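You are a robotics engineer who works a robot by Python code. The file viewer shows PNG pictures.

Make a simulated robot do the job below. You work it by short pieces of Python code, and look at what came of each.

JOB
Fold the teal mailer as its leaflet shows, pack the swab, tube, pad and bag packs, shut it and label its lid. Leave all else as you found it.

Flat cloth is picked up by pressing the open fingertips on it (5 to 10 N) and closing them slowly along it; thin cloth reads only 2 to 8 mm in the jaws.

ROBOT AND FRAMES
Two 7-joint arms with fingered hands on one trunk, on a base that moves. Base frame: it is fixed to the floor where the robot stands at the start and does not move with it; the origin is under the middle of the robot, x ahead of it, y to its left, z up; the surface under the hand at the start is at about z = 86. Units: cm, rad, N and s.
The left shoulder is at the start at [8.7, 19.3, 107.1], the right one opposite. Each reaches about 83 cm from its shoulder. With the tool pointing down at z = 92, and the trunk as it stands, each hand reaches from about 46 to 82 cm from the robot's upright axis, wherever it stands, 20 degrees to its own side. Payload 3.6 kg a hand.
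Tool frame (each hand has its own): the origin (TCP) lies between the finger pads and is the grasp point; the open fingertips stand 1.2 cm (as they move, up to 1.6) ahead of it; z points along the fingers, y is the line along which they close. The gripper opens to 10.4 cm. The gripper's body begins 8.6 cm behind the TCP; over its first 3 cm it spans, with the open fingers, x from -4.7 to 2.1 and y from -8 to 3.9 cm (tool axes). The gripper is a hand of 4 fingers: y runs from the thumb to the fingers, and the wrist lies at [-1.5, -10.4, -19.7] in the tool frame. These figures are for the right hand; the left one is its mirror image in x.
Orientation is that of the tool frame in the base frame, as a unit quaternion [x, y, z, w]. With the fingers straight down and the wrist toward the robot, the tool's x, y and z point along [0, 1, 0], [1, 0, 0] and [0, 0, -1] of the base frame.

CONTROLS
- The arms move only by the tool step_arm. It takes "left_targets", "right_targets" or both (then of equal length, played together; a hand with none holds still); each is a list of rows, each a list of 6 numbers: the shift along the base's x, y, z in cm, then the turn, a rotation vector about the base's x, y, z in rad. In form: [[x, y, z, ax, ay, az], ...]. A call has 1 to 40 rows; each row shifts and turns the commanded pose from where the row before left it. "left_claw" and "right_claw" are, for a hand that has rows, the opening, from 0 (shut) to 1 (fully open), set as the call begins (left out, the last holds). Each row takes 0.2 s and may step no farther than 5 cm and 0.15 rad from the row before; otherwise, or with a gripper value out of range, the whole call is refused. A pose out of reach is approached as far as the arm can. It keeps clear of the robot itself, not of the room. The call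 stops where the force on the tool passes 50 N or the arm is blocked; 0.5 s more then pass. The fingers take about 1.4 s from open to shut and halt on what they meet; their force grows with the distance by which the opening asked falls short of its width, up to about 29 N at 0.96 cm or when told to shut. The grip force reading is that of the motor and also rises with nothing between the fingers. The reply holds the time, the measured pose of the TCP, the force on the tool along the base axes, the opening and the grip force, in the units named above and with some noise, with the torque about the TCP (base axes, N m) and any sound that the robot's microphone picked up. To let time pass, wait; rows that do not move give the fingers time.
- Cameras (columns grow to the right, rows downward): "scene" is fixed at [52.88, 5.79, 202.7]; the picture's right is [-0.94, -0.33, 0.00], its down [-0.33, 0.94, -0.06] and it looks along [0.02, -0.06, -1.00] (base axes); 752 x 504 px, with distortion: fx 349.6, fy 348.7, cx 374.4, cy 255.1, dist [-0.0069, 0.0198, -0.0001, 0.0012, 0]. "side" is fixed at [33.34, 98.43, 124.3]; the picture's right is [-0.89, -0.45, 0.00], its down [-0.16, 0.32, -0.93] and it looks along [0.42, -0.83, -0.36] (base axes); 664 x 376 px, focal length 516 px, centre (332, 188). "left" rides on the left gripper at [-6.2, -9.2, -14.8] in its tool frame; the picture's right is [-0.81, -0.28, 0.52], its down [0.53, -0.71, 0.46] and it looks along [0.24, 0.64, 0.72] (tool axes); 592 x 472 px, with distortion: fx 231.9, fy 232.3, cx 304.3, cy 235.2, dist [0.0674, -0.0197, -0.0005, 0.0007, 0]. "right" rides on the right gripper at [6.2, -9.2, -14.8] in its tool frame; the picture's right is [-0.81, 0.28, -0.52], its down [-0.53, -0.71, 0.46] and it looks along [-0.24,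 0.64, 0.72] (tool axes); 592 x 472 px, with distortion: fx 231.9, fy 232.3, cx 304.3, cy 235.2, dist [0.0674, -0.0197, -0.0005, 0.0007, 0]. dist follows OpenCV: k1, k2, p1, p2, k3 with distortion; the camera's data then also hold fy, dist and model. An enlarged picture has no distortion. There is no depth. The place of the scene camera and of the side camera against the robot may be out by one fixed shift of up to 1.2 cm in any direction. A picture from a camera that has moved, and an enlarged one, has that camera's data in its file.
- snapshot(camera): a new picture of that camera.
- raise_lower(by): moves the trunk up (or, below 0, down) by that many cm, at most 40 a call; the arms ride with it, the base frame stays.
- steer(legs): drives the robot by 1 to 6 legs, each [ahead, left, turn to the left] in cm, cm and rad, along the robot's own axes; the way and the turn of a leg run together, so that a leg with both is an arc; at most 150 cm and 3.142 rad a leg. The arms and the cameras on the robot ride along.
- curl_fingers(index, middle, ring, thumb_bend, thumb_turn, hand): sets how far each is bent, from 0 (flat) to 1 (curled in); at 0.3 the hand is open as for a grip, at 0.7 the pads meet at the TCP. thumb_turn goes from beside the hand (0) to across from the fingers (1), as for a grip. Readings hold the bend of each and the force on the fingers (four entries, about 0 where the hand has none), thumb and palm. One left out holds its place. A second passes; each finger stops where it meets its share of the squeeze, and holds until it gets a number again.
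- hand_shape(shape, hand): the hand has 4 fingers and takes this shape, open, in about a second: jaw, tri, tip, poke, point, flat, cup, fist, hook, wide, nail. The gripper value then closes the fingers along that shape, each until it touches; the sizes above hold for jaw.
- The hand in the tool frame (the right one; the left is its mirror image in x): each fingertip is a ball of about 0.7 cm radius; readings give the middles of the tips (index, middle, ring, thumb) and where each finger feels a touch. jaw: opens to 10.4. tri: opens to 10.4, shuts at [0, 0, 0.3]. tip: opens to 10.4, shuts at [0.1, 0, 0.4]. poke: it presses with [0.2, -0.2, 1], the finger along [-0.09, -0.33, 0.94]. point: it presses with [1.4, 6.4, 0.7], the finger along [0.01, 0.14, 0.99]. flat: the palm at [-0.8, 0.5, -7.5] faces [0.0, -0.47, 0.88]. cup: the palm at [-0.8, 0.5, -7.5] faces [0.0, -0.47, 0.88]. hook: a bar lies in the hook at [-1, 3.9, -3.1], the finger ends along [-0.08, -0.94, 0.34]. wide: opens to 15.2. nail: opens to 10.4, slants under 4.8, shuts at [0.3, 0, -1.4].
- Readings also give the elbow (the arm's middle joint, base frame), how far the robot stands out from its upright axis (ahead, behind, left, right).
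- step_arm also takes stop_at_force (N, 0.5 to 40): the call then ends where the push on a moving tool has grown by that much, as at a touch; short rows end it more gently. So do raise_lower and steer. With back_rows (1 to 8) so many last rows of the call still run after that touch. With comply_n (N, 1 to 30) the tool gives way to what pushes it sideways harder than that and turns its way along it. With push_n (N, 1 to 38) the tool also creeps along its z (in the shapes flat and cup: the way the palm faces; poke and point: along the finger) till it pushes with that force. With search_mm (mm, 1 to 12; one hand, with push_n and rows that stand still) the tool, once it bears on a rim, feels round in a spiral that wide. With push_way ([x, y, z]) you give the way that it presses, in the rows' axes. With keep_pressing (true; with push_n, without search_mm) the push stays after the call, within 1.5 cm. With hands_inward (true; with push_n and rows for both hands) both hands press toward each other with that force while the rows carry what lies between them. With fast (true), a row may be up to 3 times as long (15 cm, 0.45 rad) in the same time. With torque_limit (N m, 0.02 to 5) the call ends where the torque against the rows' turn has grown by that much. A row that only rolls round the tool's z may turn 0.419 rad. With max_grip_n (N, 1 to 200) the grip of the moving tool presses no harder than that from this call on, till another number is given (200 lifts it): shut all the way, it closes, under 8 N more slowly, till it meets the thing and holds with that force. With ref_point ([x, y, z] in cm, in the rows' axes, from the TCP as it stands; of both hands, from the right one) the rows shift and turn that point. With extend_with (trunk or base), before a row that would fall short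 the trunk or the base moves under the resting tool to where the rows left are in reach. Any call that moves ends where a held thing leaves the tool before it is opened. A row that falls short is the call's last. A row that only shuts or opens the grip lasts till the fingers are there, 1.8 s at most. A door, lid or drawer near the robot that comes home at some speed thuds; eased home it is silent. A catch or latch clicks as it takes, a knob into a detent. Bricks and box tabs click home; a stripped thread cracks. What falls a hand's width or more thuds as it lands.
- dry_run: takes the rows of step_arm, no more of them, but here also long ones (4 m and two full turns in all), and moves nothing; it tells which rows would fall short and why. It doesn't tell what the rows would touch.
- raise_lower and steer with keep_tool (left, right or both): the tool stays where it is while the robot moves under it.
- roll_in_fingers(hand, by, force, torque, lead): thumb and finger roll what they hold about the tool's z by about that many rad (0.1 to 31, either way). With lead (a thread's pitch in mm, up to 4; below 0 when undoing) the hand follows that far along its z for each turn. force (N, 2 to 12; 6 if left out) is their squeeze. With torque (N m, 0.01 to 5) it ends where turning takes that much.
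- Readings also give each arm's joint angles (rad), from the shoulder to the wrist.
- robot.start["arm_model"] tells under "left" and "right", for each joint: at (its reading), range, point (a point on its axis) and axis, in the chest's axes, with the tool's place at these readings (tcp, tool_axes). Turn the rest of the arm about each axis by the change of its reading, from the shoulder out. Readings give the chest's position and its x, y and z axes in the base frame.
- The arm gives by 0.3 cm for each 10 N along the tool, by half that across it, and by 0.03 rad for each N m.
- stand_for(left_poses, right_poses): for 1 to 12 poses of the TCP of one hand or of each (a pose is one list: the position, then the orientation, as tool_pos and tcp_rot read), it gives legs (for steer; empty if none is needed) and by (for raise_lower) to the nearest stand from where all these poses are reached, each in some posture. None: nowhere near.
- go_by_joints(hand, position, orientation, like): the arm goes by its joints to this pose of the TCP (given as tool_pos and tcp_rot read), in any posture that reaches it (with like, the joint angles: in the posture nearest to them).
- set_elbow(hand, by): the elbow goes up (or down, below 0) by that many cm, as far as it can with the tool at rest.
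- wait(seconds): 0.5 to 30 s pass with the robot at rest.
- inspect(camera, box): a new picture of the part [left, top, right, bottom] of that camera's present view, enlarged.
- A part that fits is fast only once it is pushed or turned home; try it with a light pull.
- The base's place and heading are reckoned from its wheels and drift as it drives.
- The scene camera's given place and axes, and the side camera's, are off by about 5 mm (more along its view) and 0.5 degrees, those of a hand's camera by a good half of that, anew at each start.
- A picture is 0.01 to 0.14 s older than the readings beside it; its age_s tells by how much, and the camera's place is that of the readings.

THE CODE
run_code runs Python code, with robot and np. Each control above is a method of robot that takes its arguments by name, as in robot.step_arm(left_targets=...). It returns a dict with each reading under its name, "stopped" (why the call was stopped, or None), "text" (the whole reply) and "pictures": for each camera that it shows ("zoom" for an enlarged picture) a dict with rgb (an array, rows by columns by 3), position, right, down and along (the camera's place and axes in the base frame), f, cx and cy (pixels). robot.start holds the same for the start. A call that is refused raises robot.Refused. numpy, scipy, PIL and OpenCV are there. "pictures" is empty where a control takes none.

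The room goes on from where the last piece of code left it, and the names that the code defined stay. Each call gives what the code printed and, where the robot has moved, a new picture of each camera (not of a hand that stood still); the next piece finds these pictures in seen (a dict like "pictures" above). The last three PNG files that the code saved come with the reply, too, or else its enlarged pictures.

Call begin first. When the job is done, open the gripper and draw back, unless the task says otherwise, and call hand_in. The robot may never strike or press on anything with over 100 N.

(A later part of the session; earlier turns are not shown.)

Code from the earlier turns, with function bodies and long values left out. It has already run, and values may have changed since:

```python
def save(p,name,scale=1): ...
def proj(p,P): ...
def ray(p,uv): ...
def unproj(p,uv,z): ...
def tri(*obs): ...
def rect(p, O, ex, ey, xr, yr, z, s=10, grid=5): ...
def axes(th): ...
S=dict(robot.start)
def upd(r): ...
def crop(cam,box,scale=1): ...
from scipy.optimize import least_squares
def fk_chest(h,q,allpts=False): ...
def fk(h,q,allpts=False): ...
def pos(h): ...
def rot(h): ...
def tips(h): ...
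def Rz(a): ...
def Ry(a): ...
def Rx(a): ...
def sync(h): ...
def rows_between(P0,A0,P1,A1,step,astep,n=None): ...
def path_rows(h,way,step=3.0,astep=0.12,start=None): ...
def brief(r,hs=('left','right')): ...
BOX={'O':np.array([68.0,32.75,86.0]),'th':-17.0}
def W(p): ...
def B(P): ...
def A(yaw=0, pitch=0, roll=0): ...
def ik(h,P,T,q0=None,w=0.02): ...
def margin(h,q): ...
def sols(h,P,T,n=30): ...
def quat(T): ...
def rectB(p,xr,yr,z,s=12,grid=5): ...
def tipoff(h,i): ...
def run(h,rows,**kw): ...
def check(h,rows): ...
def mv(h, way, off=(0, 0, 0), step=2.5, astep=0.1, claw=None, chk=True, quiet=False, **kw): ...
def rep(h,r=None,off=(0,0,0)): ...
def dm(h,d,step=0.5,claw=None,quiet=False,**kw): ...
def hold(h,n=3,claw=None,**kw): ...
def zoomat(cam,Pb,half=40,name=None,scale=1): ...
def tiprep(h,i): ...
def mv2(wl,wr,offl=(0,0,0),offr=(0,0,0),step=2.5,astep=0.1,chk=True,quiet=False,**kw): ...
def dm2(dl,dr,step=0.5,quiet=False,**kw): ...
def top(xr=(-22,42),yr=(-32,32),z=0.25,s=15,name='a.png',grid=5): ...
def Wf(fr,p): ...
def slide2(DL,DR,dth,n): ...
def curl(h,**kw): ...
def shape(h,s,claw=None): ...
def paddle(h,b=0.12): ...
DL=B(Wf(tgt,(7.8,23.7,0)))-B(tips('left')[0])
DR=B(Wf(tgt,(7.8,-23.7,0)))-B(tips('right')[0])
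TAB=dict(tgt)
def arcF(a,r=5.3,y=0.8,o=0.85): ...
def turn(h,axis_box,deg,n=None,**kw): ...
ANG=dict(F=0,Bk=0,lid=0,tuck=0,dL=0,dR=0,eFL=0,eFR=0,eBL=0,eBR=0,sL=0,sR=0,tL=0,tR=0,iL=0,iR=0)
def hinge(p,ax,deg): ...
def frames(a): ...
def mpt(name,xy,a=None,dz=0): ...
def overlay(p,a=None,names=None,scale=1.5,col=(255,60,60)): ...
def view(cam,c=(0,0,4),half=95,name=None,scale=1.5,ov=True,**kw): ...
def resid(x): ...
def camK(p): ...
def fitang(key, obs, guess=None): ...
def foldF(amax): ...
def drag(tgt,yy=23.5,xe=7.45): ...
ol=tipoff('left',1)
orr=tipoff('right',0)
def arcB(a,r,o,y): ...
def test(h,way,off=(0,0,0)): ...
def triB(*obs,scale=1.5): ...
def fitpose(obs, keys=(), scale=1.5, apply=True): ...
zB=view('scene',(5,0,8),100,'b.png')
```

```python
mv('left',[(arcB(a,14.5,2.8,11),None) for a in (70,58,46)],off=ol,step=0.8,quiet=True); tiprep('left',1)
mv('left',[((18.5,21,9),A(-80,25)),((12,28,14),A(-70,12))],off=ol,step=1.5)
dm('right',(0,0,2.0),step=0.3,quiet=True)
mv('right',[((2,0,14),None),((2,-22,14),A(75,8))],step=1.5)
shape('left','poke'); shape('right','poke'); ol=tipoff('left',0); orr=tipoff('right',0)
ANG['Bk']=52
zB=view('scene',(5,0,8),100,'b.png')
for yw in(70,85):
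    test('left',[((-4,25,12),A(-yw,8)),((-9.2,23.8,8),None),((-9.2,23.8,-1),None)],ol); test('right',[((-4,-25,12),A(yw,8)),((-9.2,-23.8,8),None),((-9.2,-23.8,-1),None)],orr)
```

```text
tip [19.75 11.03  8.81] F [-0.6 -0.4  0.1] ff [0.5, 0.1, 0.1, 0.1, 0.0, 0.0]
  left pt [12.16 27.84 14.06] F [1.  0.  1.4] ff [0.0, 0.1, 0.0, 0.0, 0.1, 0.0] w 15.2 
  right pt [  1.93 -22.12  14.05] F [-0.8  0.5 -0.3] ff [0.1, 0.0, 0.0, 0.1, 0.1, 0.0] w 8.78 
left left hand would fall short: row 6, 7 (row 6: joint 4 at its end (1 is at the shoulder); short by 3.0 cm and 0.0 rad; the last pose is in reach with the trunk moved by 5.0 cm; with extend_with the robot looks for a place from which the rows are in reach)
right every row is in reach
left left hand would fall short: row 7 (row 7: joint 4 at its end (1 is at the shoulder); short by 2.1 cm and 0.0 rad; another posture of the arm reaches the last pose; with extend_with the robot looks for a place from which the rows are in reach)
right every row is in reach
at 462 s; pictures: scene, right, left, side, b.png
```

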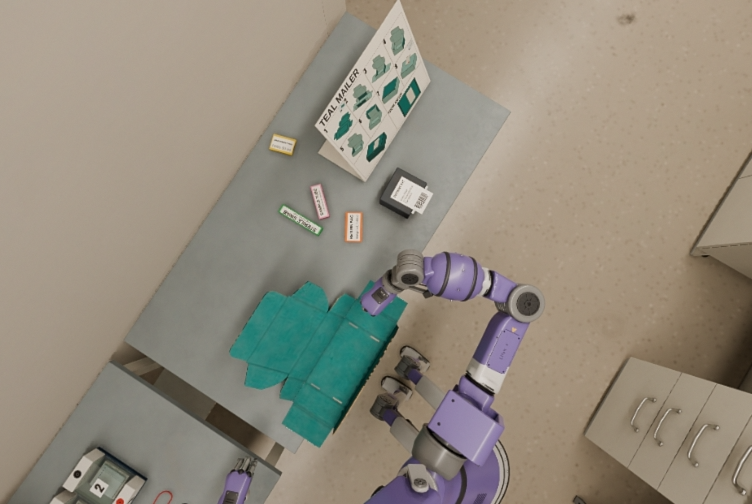

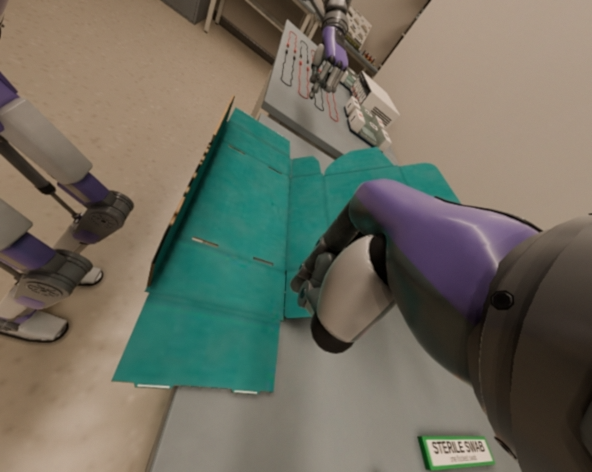

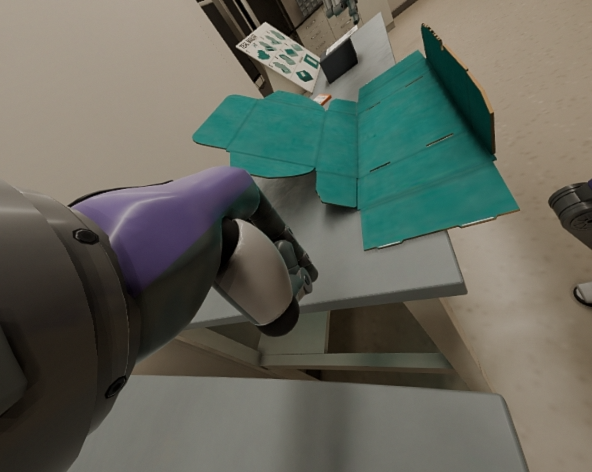

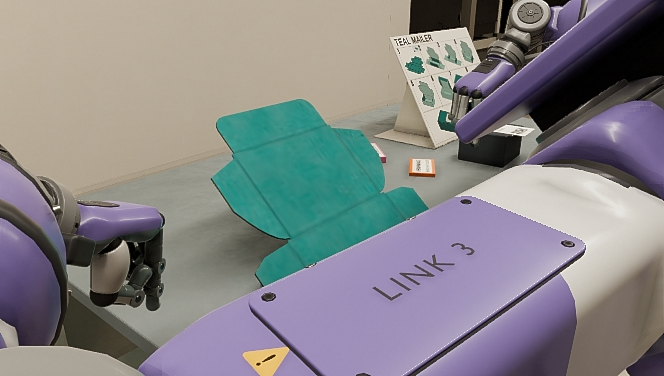

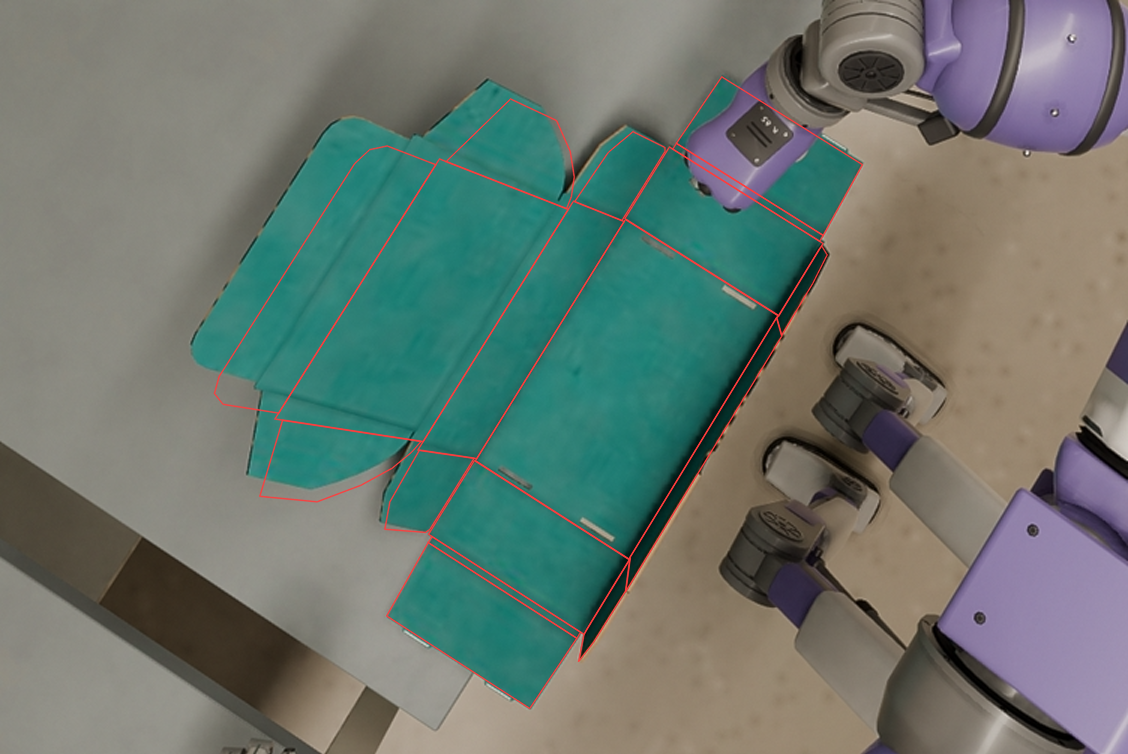

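```python
ANG['Bk']=42
r=upd(robot.raise_lower(by=6)); print(r['chest position'])
mv2([((-4,26,14),A(-80,6)),((-9.4,24,8),None),((-9.4,24,-0.8),None)],[((-4,-26,14),A(80,6)),((-9.4,-24,8),None),((-9.4,-24,-0.8),None)],ol,orr,step=1.5)
tg={'O':Wf(TAB,(0.0,-1.0,0)),'th':TAB['th']}
DL=B(Wf(tg,(-8.2,24,0)))-B(tips('left')[0]); DR=B(Wf(tg,(-8.2,-24,0)))-B(tips('right')[0]); DL[2]=0; DR[2]=0; print(DL,DR)
slide2(DL,DR,0,16); tiprep('left',0); tiprep('right',0)
dm2((-1,0,0),(-1,0,0),quiet=True); dm2((0,0,10),(0,0,10),step=1.5,quiet=True); dm2((6,4,5),(6,-4,5),step=1.5,quiet=True)
BOX.update(tg)
zB=view('scene',(5,0,8),100,'b.png')
```

```text
[22.74, 50.41, 120.78]
NOT RUN: left hand would fall short: row 17 (row 17: joint 4 at its end (1 is at the shoulder); short by 1.4 cm and 0.0 rad; another posture of the arm reaches the last pose; with extend_with the robot looks for a place from which the rows are in reach)
Traceback (most recent call last):
  File "code51", line 4, in <module>
    mv2([((-4,26,14),A(-80,6)),((-9.4,24,8),None),((-9.4,24,-0.8),None)],[((-4,-26,14),A(80,6)),((-9.4,-24,8),None),((-9.4,-24,-0.8),None)],ol,orr,step=1.5)
    ~~~^^^^^^^^^^^^^^^^^^^^^^^^^^^^^^^^^^^^^^^^^^^^^^^^^^^^^^^^^^^^^^^^^^^^^^^^^^^^^^^^^^^^^^^^^^^^^^^^^^^^^^^^^^^^^^^^^^^^^^^^^^^^^^^^^^^^^^^^^^^^^^^^^^^^^
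  File "code21", line 16, in mv2
    if 'every row' not in t: print('NOT RUN:',t); raise RuntimeError('reach')
                                                  ^^^^^^^^^^^^^^^^^^^^^^^^^^^
RuntimeError: reach
at 463 s; pictures: scene, right, left, side
```

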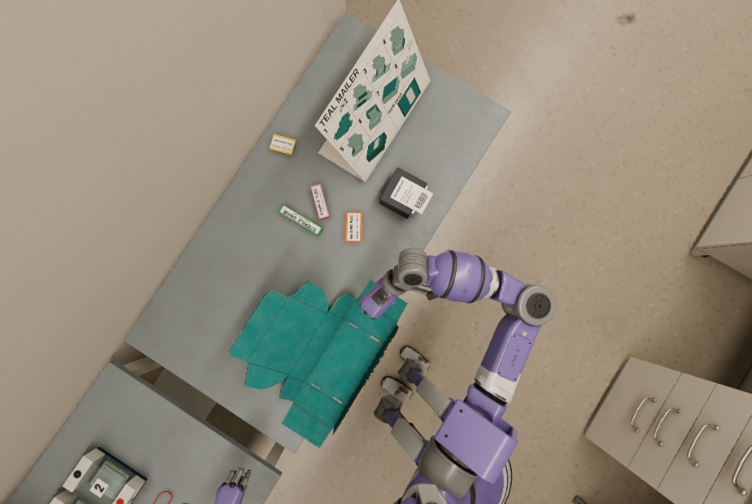

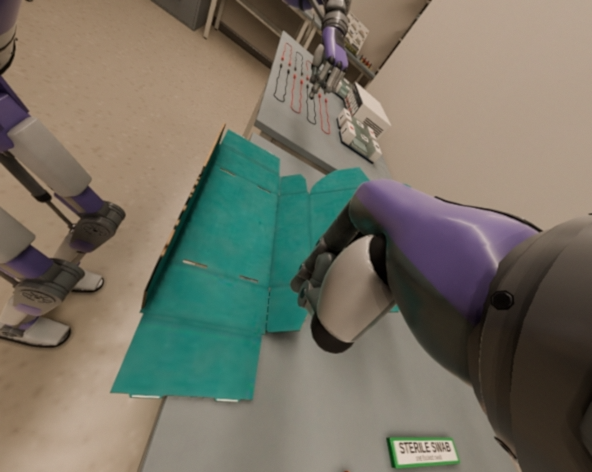

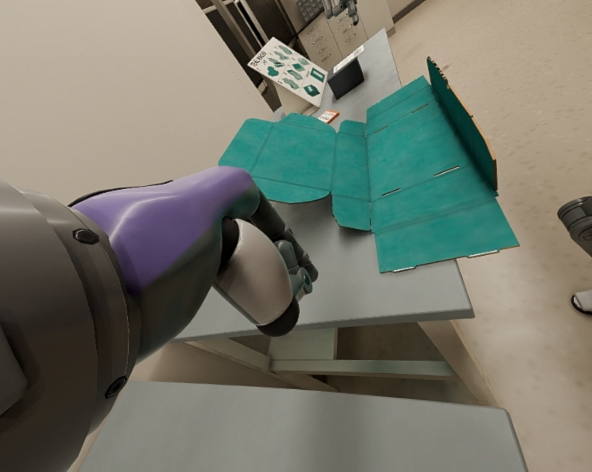

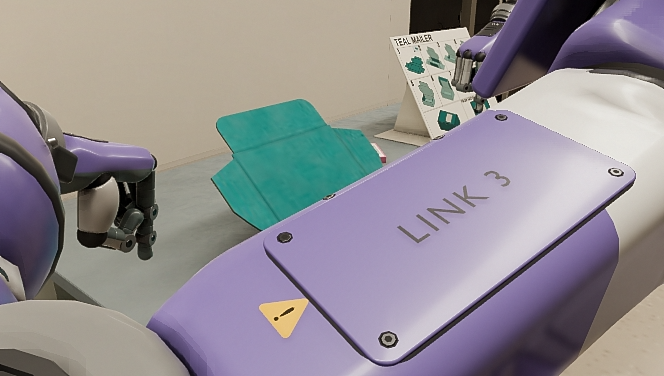

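```python
mv2([((-4,28,12),A(-88,15)),((-9.2,25.3,5),None),((-9.2,25.3,-0.8),None)],[((-4,-26,12),A(80,12)),((-9.2,-25.3,5),None),((-9.2,-25.3,-0.8),None)],ol,orr,step=1.5)
tg={'O':Wf(TAB,(0.0,-1.0,0)),'th':TAB['th']}
DL=B(Wf(tg,(-8.1,25.3,0)))-B(tips('left')[0]); DR=B(Wf(tg,(-8.1,-25.3,0)))-B(tips('right')[0]); DL[2]=0; DR[2]=0; print(DL,DR)
slide2(DL,DR,0,16); tiprep('left',0); tiprep('right',0)
dm2((-1,0,0),(-1,0,0),quiet=True); dm2((0,0,5),(0,0,5),step=1.5,quiet=True); dm2((8,4,10),(8,-4,10),step=1.5,quiet=True)
BOX.update(tg)
zB=view('scene',(5,0,8),100,'b.png')
```

```text
left pt [-9.13 25.03 -0.97] F [-0.2 -0.  -1.1] ff [0.0, 0.0, 0.1, 0.0, 0.0, 0.0] w 0.0 
  right pt [ -9.21 -25.1   -0.77] F [ 0.5 -0.3 -0.2] ff [0.1, 0.1, 0.0, 0.0, 0.0, 0.0] w 0.03 
[5.25252923 0.30058442 0.        ] [ 4.67917913 -0.15995649  0.        ]
  left pt [-3.89 25.5  -0.56] F [ 0.1 -0.3  1.1] ff [0.3, 0.0, 0.0, 0.0, 0.0, 0.0] w 0.0 
  right pt [ -4.52 -25.45  -0.61] F [-0.1  0.4  1. ] ff [0.2, 0.1, 0.0, 0.1, 0.1, 0.1] w 0.03 
   tip [-4.05 25.46 -0.85] F [ 0.1 -0.3  1.1] ff [0.3, 0.0, 0.0, 0.0, 0.0, 0.0]
   tip [ -4.83 -25.34  -0.88] F [-0.1  0.4  1. ] ff [0.2, 0.1, 0.0, 0.1, 0.1, 0.1]
at 476 s; pictures: scene, right, left, side, b.png
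```

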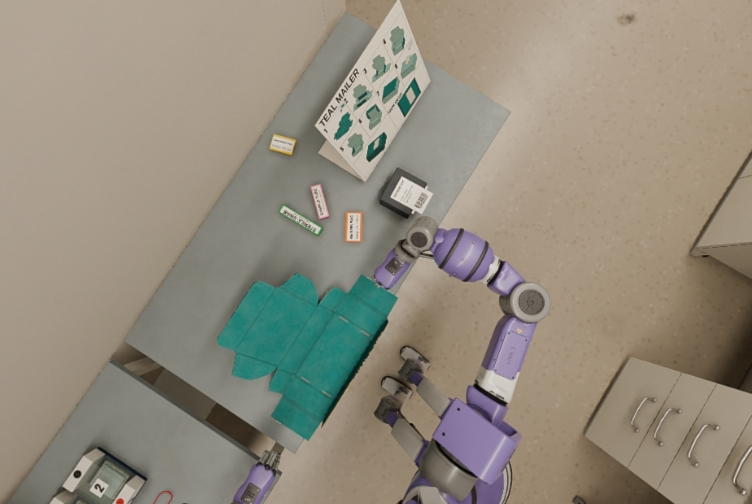

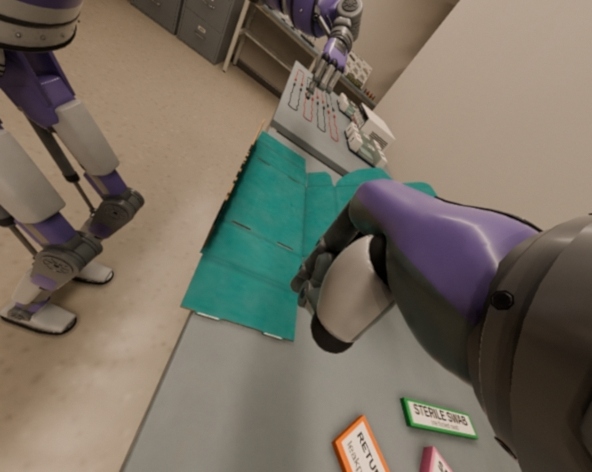

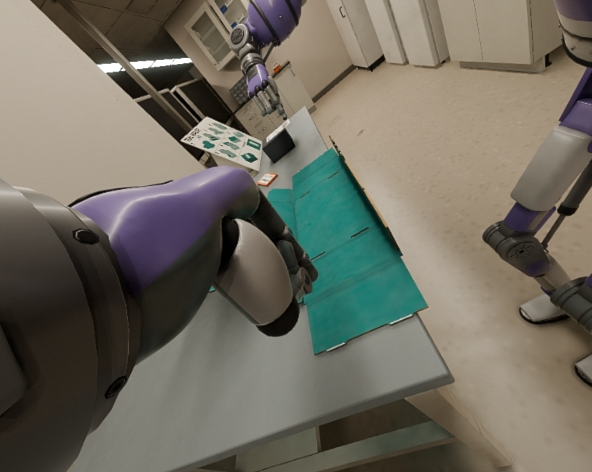

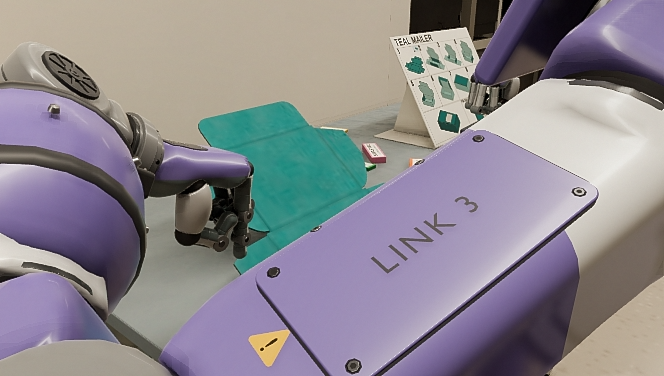

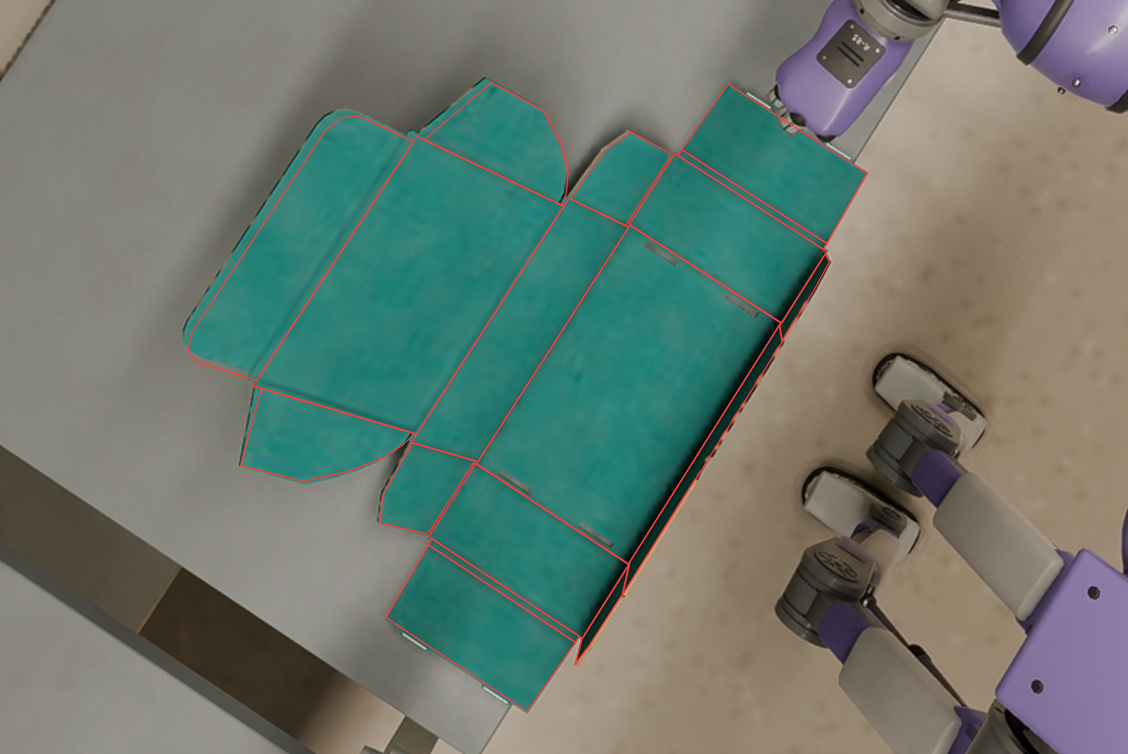

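```python
def jawhold(h,p,yaw,N=20,pitch=1.0,claw=0.85,z0=7):
    mv(h,[((p[0],p[1],z0),A(yaw,pitch)),((p[0],p[1],2.1),None)],step=1.5,quiet=True)
    dm(h,(0,0,-1.3),step=0.15,stop_at_force=3,quiet=True)
    ax=(np.sin(np.radians(yaw)),-np.cos(np.radians(yaw)),0)
    for i in range(7):
        hold(h,2); ff=S[h+'_finger forces']; f=sum(ff[:3]); t=ff[4]
        if f+t>0.85*N and abs(f-t)<0.4*N: break
        if f+t<0.85*N: dm(h,(0,0,-min(0.6,(N-f-t)*0.05)),step=0.2,quiet=True)
        if f+t>4 and abs(f-t)>0.3*(f+t): turn(h,ax,float(np.clip((f-t)*0.09,-1.3,1.3)))
    rep(h); print('   ',B(tips(h)[[1,3]]).round(1).tolist())
shape('right','jaw',claw=0.85)
shape('left','jaw'); curl('left',index=0.02,middle=0.0,ring=0.02,thumb_bend=0.3,thumb_turn=0.0); ol=tipoff('left',1); print(ol)
mv('right',[((1,-25,14),A(10,1))],quiet=True)
jawhold('right',(1.0,-23.3),5,N=24)
test('left',[((20,24,14),A(-75,25)),(arcB(32,17,2.5,21),None),(arcB(32,17,2.5,11.5),None)]+[(arcB(a,17,3.2,11),A(-80,36)) for a in(60,90,120)],ol)
```

```text
[ 1.1  10.52 -1.99]
  right pt [  1.21 -23.03   1.37] F [-0.  -1.6 24.6] ff [0.5, 9.9, 0.0, 0.0, 13.4, 0.0] w 8.85 
    [[6.2, -23.6, 1.2], [-4.2, -23.5, 0.9]]
left every row is in reach
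at 496 s; pictures: scene, right, left, side
```

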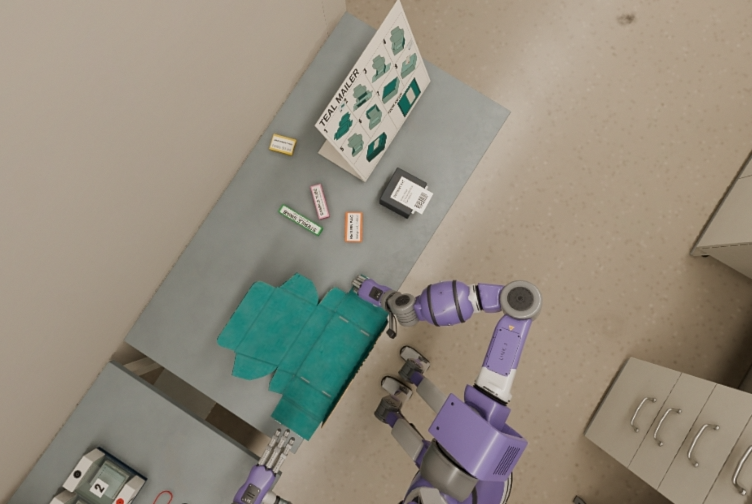

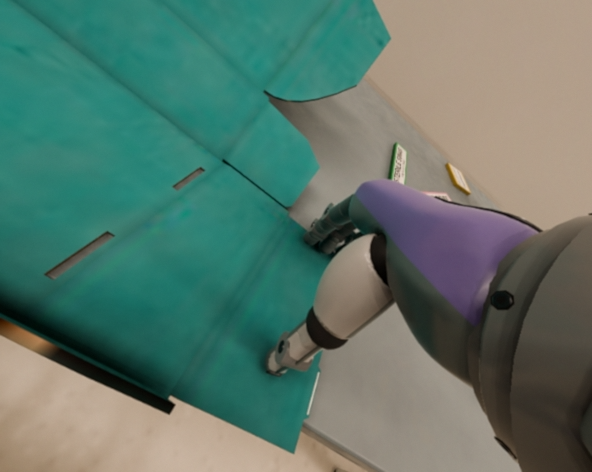

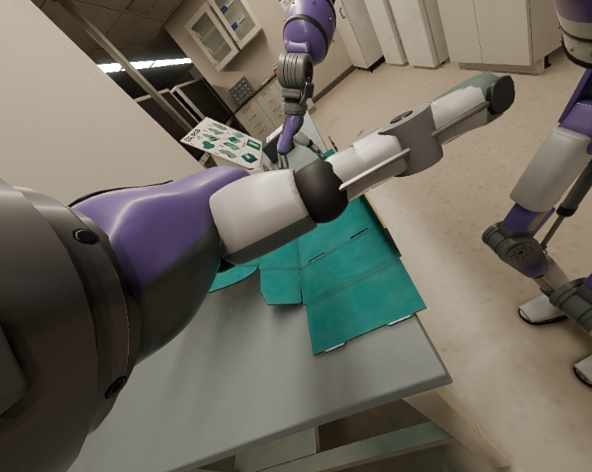

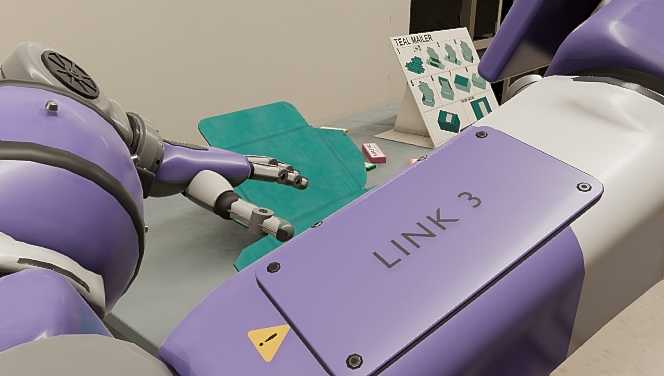

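```python
mv('left',[((8,27,15),A(-80,22)),((20,25,12),A(-78,25)),(arcB(32,17,2.5,21),None)],off=ol,step=1.5)
mv('left',[(arcB(32,17,2.5,11.5),None)],off=ol,step=0.8,stop_at_force=3)
for a in [45,58,70,82,94,104,114]:
    r=mv('left',[(arcB(a,17,2.3+1.0*np.sin(np.radians(a))**2,11),A(-80,36))],off=ol,step=0.6,quiet=True,stop_at_force=5); print(a,end=''); tiprep('left',1); print('      holder',B(tips('right')[[1,3]]).round(1).tolist(),S['right_finger forces'])
    if r['stopped']: print(r['stopped']); break
ANG['Bk']=114
zB=view('scene',(0,0,8),100,'b.png'); zC=view('right',(4,-10,8),230,'c.png')
```

```text
left pt [23.52 20.8   7.14] F [ 0.1  0.3 -0.5] ff [0.0, 0.0, 0.1, 0.1, 0.0, 0.0] w 15.17 
  left pt [23.77 11.57  6.89] F [1.1 0.8 0. ] ff [0.0, 0.0, 0.1, 0.1, 0.1, 0.1] w 15.17 
45   tip [22.04 11.09 10.22] F [ 0.2  0.8 -0.4] ff [0.2, 0.0, 0.0, 0.1, 0.1, 0.0]
      holder [[6.3, -23.7, 1.1], [-4.2, -23.6, 1.0]] [0.3, 9.8, 0.0, 0.0, 13.9, 0.0]
58   tip [19.42 11.1  12.86] F [-0.9  0.3 -0.3] ff [0.6, 0.0, 0.0, 0.1, 0.1, 0.0]
      holder [[6.4, -23.7, 1.2], [-4.3, -23.6, 0.9]] [0.1, 10.4, 0.0, 0.0, 12.9, 0.0]
70   tip [16.54 10.9  15.27] F [ 1.1  0.6 -0.9] ff [1.3, 0.0, 0.0, 0.0, 0.1, 0.1]
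      holder [[6.3, -23.7, 1.2], [-4.3, -23.6, 0.9]] [0.1, 10.2, 0.1, 0.0, 12.9, 0.1]
82   tip [13.56 10.77 16.38] F [ 1.3 -0.5 -0.7] ff [1.2, 0.1, 0.0, 0.0, 0.0, 0.0]
      holder [[6.3, -23.7, 1.2], [-4.3, -23.6, 0.9]] [0.1, 10.7, 0.1, 0.0, 12.1, 0.0]
94   tip [ 9.98 11.17 17.26] F [1.7 0.3 0.6] ff [0.9, 0.1, 0.0, 0.0, 0.0, 0.0]
      holder [[6.3, -23.7, 1.2], [-4.3, -23.6, 0.9]] [0.1, 9.7, 0.1, 0.0, 13.2, 0.0]
104   tip [ 6.86 11.01 17.31] F [ 0.8  0.3 -0.3] ff [1.0, 0.0, 0.1, 0.0, 0.0, 0.0]
      holder [[6.3, -23.7, 1.2], [-4.3, -23.6, 0.9]] [0.1, 10.4, 0.0, 0.1, 12.6, 0.1]
114   tip [ 3.71 10.92 16.91] F [ 0.7  0.4 -0.2] ff [1.1, 0.1, 0.0, 0.0, 0.0, 0.1]
      holder [[6.3, -23.7, 1.2], [-4.3, -23.6, 0.9]] [0.1, 10.6, 0.0, 0.0, 12.5, 0.0]
at 520 s; pictures: scene, left, side, b.png, c.png
```

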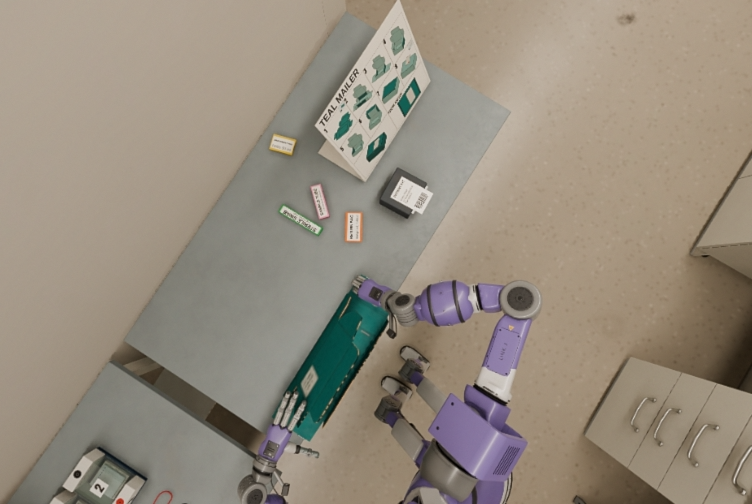

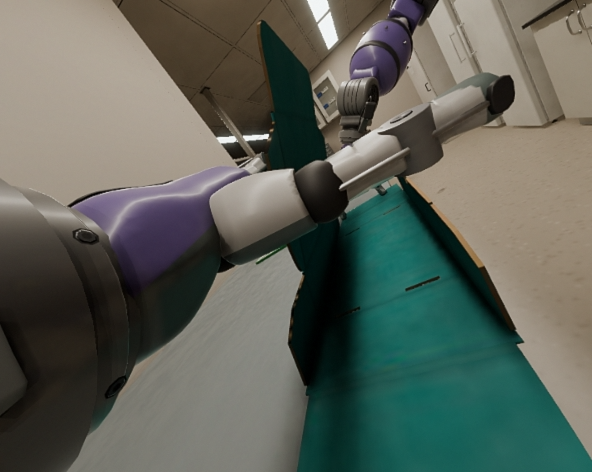

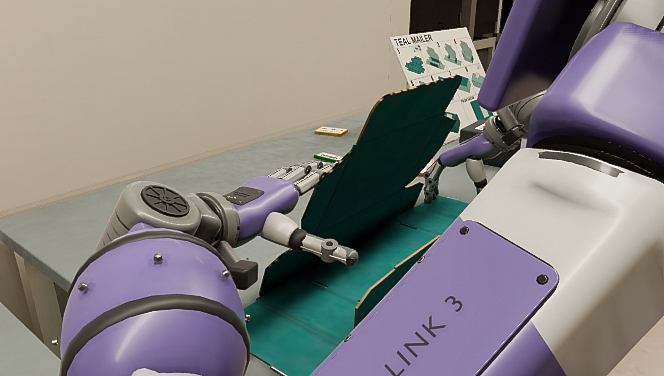

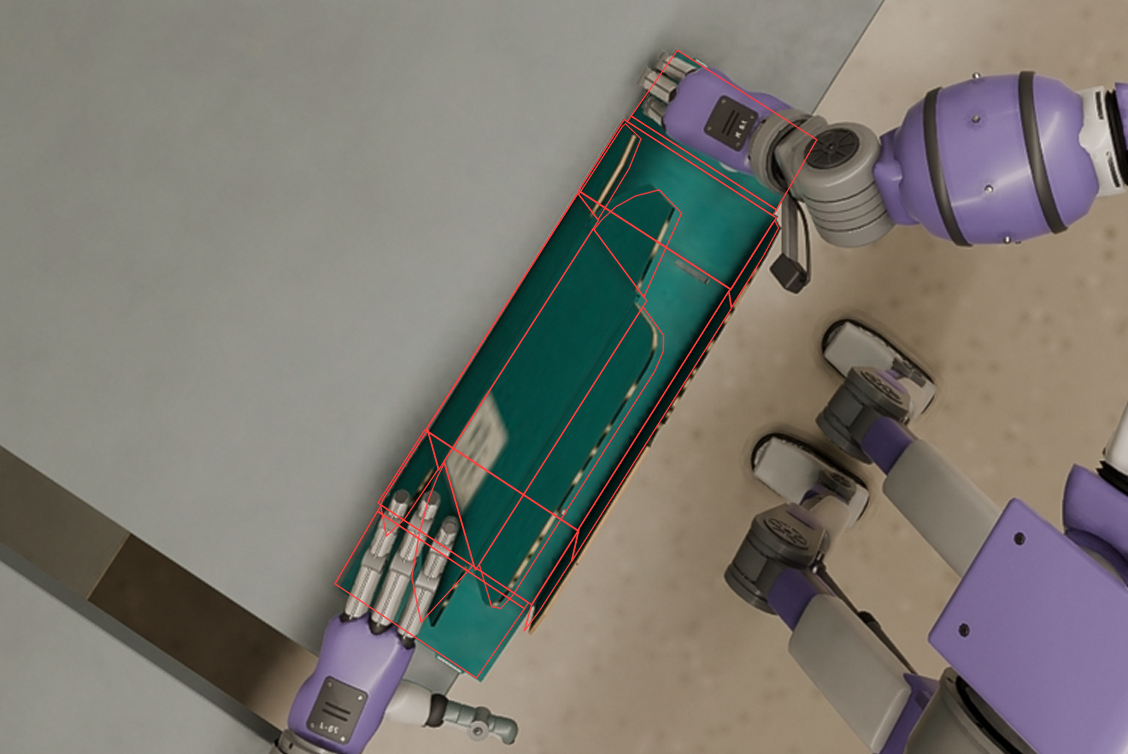

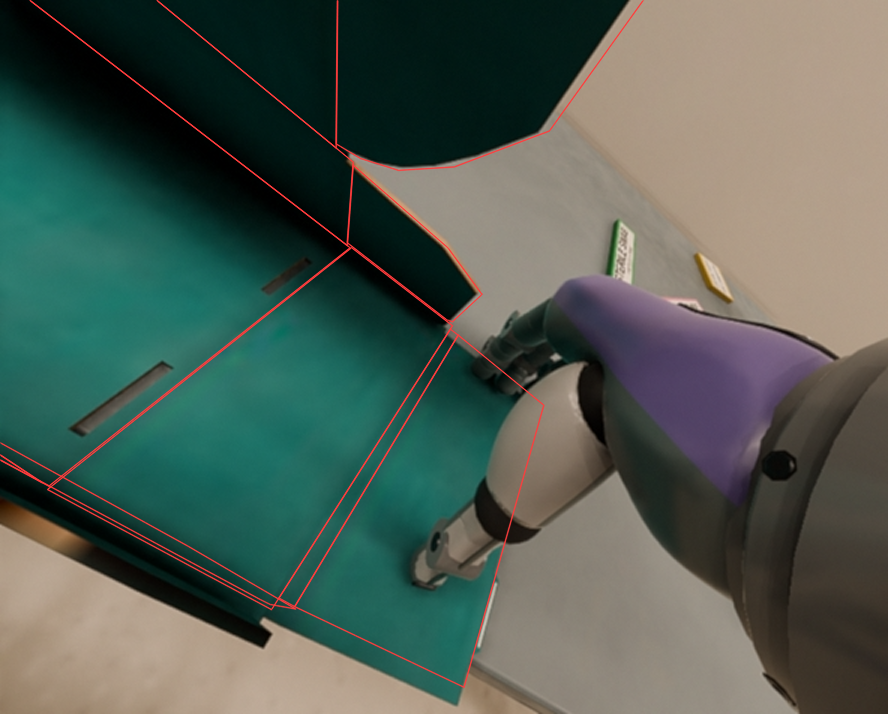

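```python
def foldB(amax):
    mv('left',[(arcB(a,17,3.3,11),None) for a in np.linspace(min(110,amax-1),amax,4)],off=ol,step=0.5,quiet=True,stop_at_force=5); hold('left',3); tiprep('left',1)
    z=view('scene',(0,0,8),100,'c.png',ov=False)
    mv('left',[(arcB(a,17,3.3,11),None) for a in np.linspace(amax-6,74,7)],off=ol,step=0.9,quiet=True)
foldB(125)
ANG['Bk']=88
zB=view('scene',(3,0,8),90,'b.png'); zA=view('side',(8,5,14),130,'a.png')
```

```text
tip [ 0.92 11.01 15.94] F [1.2 0.9 0.4] ff [1.0, 0.0, 0.1, 0.1, 0.0, 0.0]
at 530 s; pictures: scene, left, side, c.png, b.png, a.png
```

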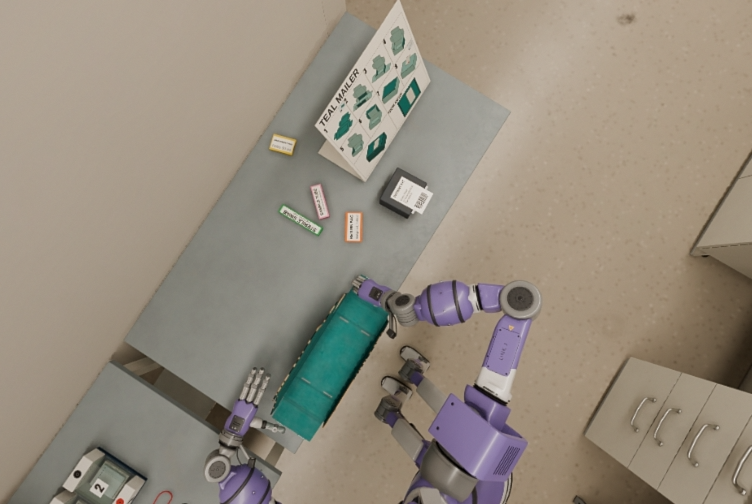

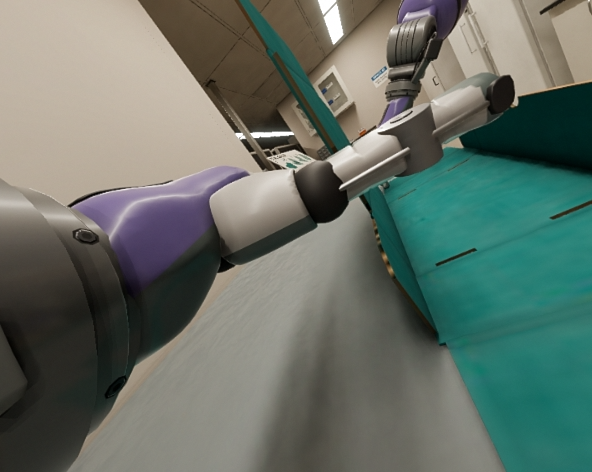

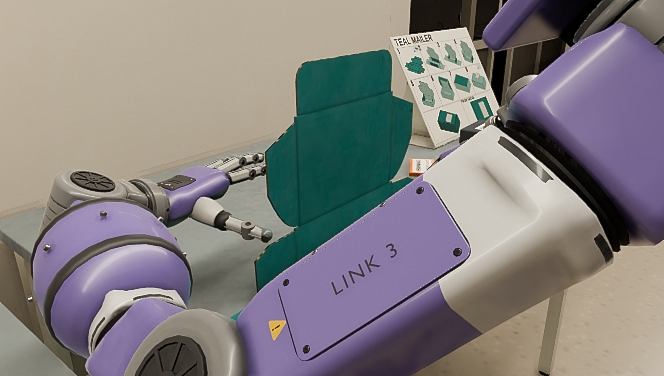

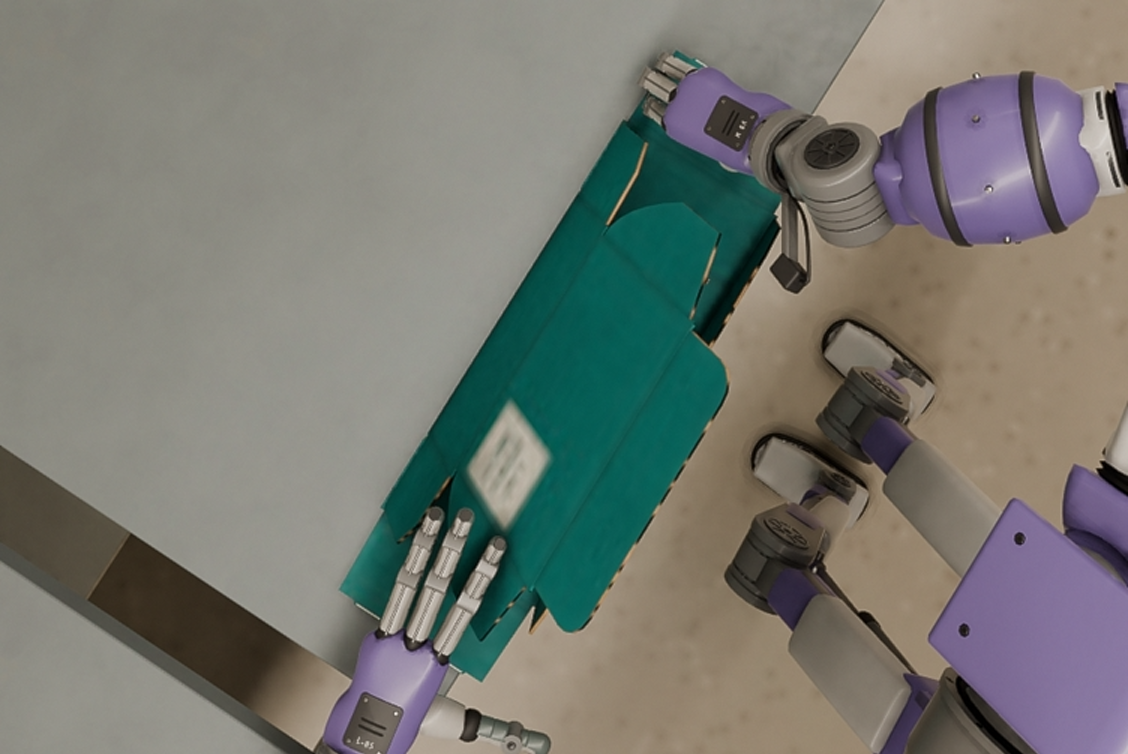

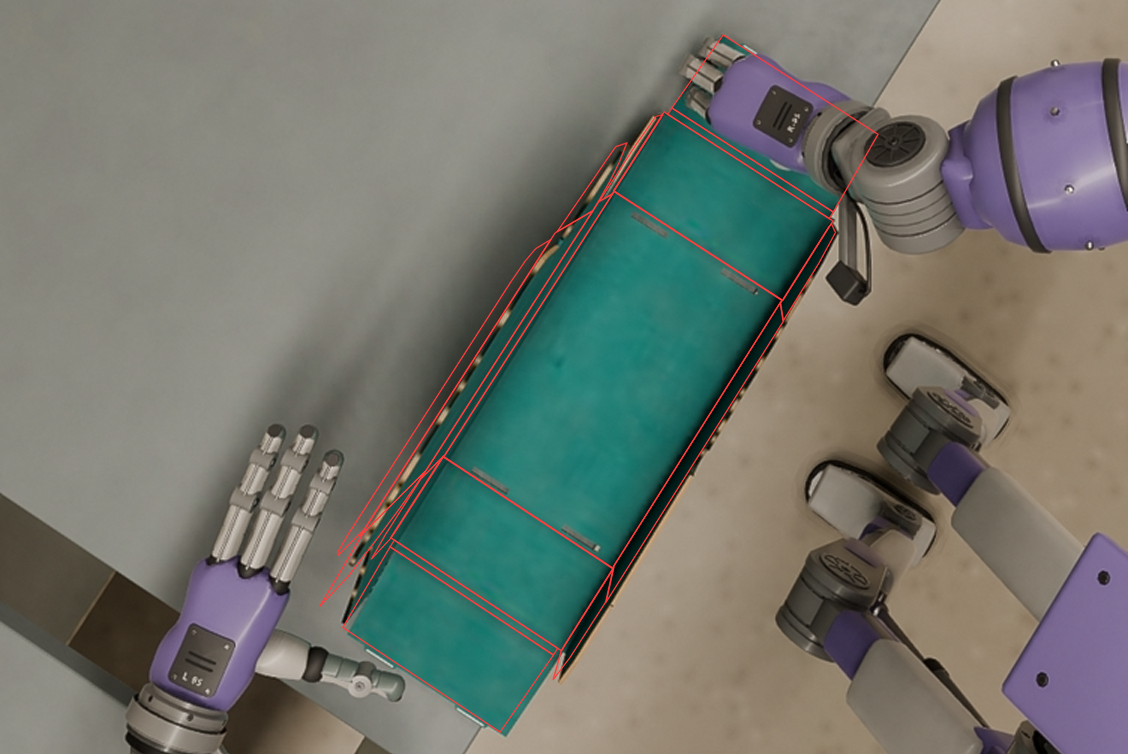

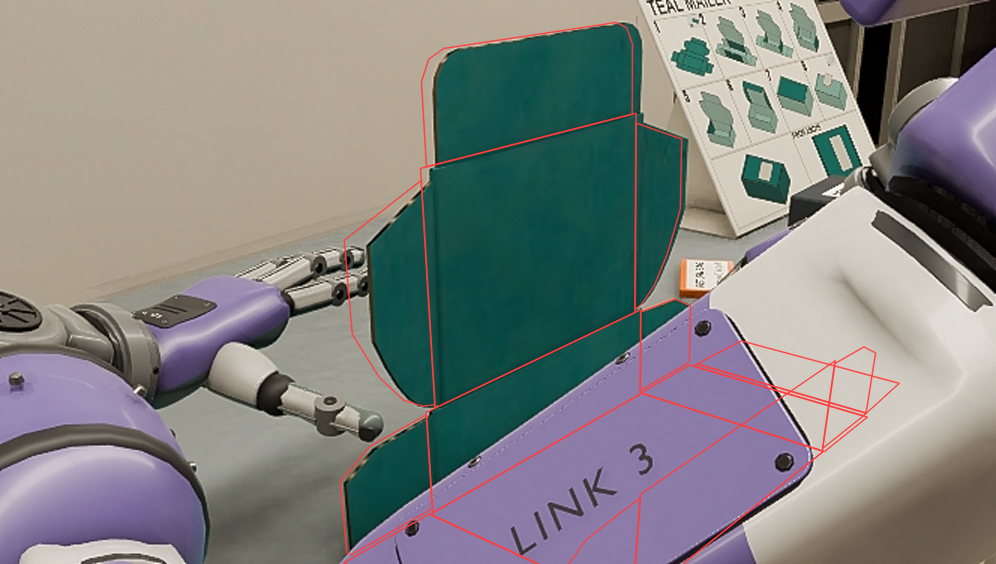

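```python
ANG.update(Bk=89,dL=10)
mv('left',[((14,24,17),None),((8,28,16),A(-75,10))],off=ol,step=1.5,quiet=True)
dm('right',(0,0,2),step=0.3,quiet=True)
mv('right',[((0,-24,13),None),((-0.5,-12,13),A(40,1)),((-0.5,0,13),None)],step=1.5,quiet=True)
jawhold('right',(-0.5,0),40,N=18)
def point0(h,b=0.0):
    shape(h,'point'); curl(h,index=b); print(h,S[h+'_bend'],S[h+'_fingertips'])
point0('left'); ol=tipoff('left',0)
def arcE(a,fb,sg,r=5.5,o=0.85,z=3.2):
    # fb=+1 back ear, -1 front ear; sg=+1 left
    t=np.radians(a); return (fb*(7.87-r*np.sin(t)+o*np.cos(t)),sg*(12.0+r*np.cos(t)+o*np.sin(t)),z)
mv('left',[((10.5,23,8),A(-80,-8)),((10.2,17.6,3.2),None)],off=ol,step=1.2)
print(B(tips('left')).round(1))
zB=view('scene',(3,8,4),70,'b.png'); zC=view('left',(7,15,4),150,'c.png')
```

```text
right pt [-0.51  0.09  1.32] F [-0.1 -1.  17.6] ff [0.0, 6.6, 0.1, 0.1, 10.8, 0.0] w 8.81 
    [[4.1, 2.6, 1.1], [-4.5, -3.4, 0.9]]
left [0.01, 1.0, 1.0, 0.99, 0.87] [[-1.19, 9.57, -2.45], [1.05, -0.71, -5.79], [2.5, -1.02, -6.31], [-1.8, 3.17, -2.67]]
  left pt [10.28 17.52  3.38] F [-0.4  0.2 -0.1] ff [0.0, 0.0, 0.0, 0.1, 0.0, 0.0] w 4.98 
[[10.3 17.5  3.4]
 [10.8 27.5  8.1]
 [12.2 28.   8.7]
 [ 8.6 23.6  4.5]]
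at 557 s; pictures: scene, right, left, side, b.png, c.png
```

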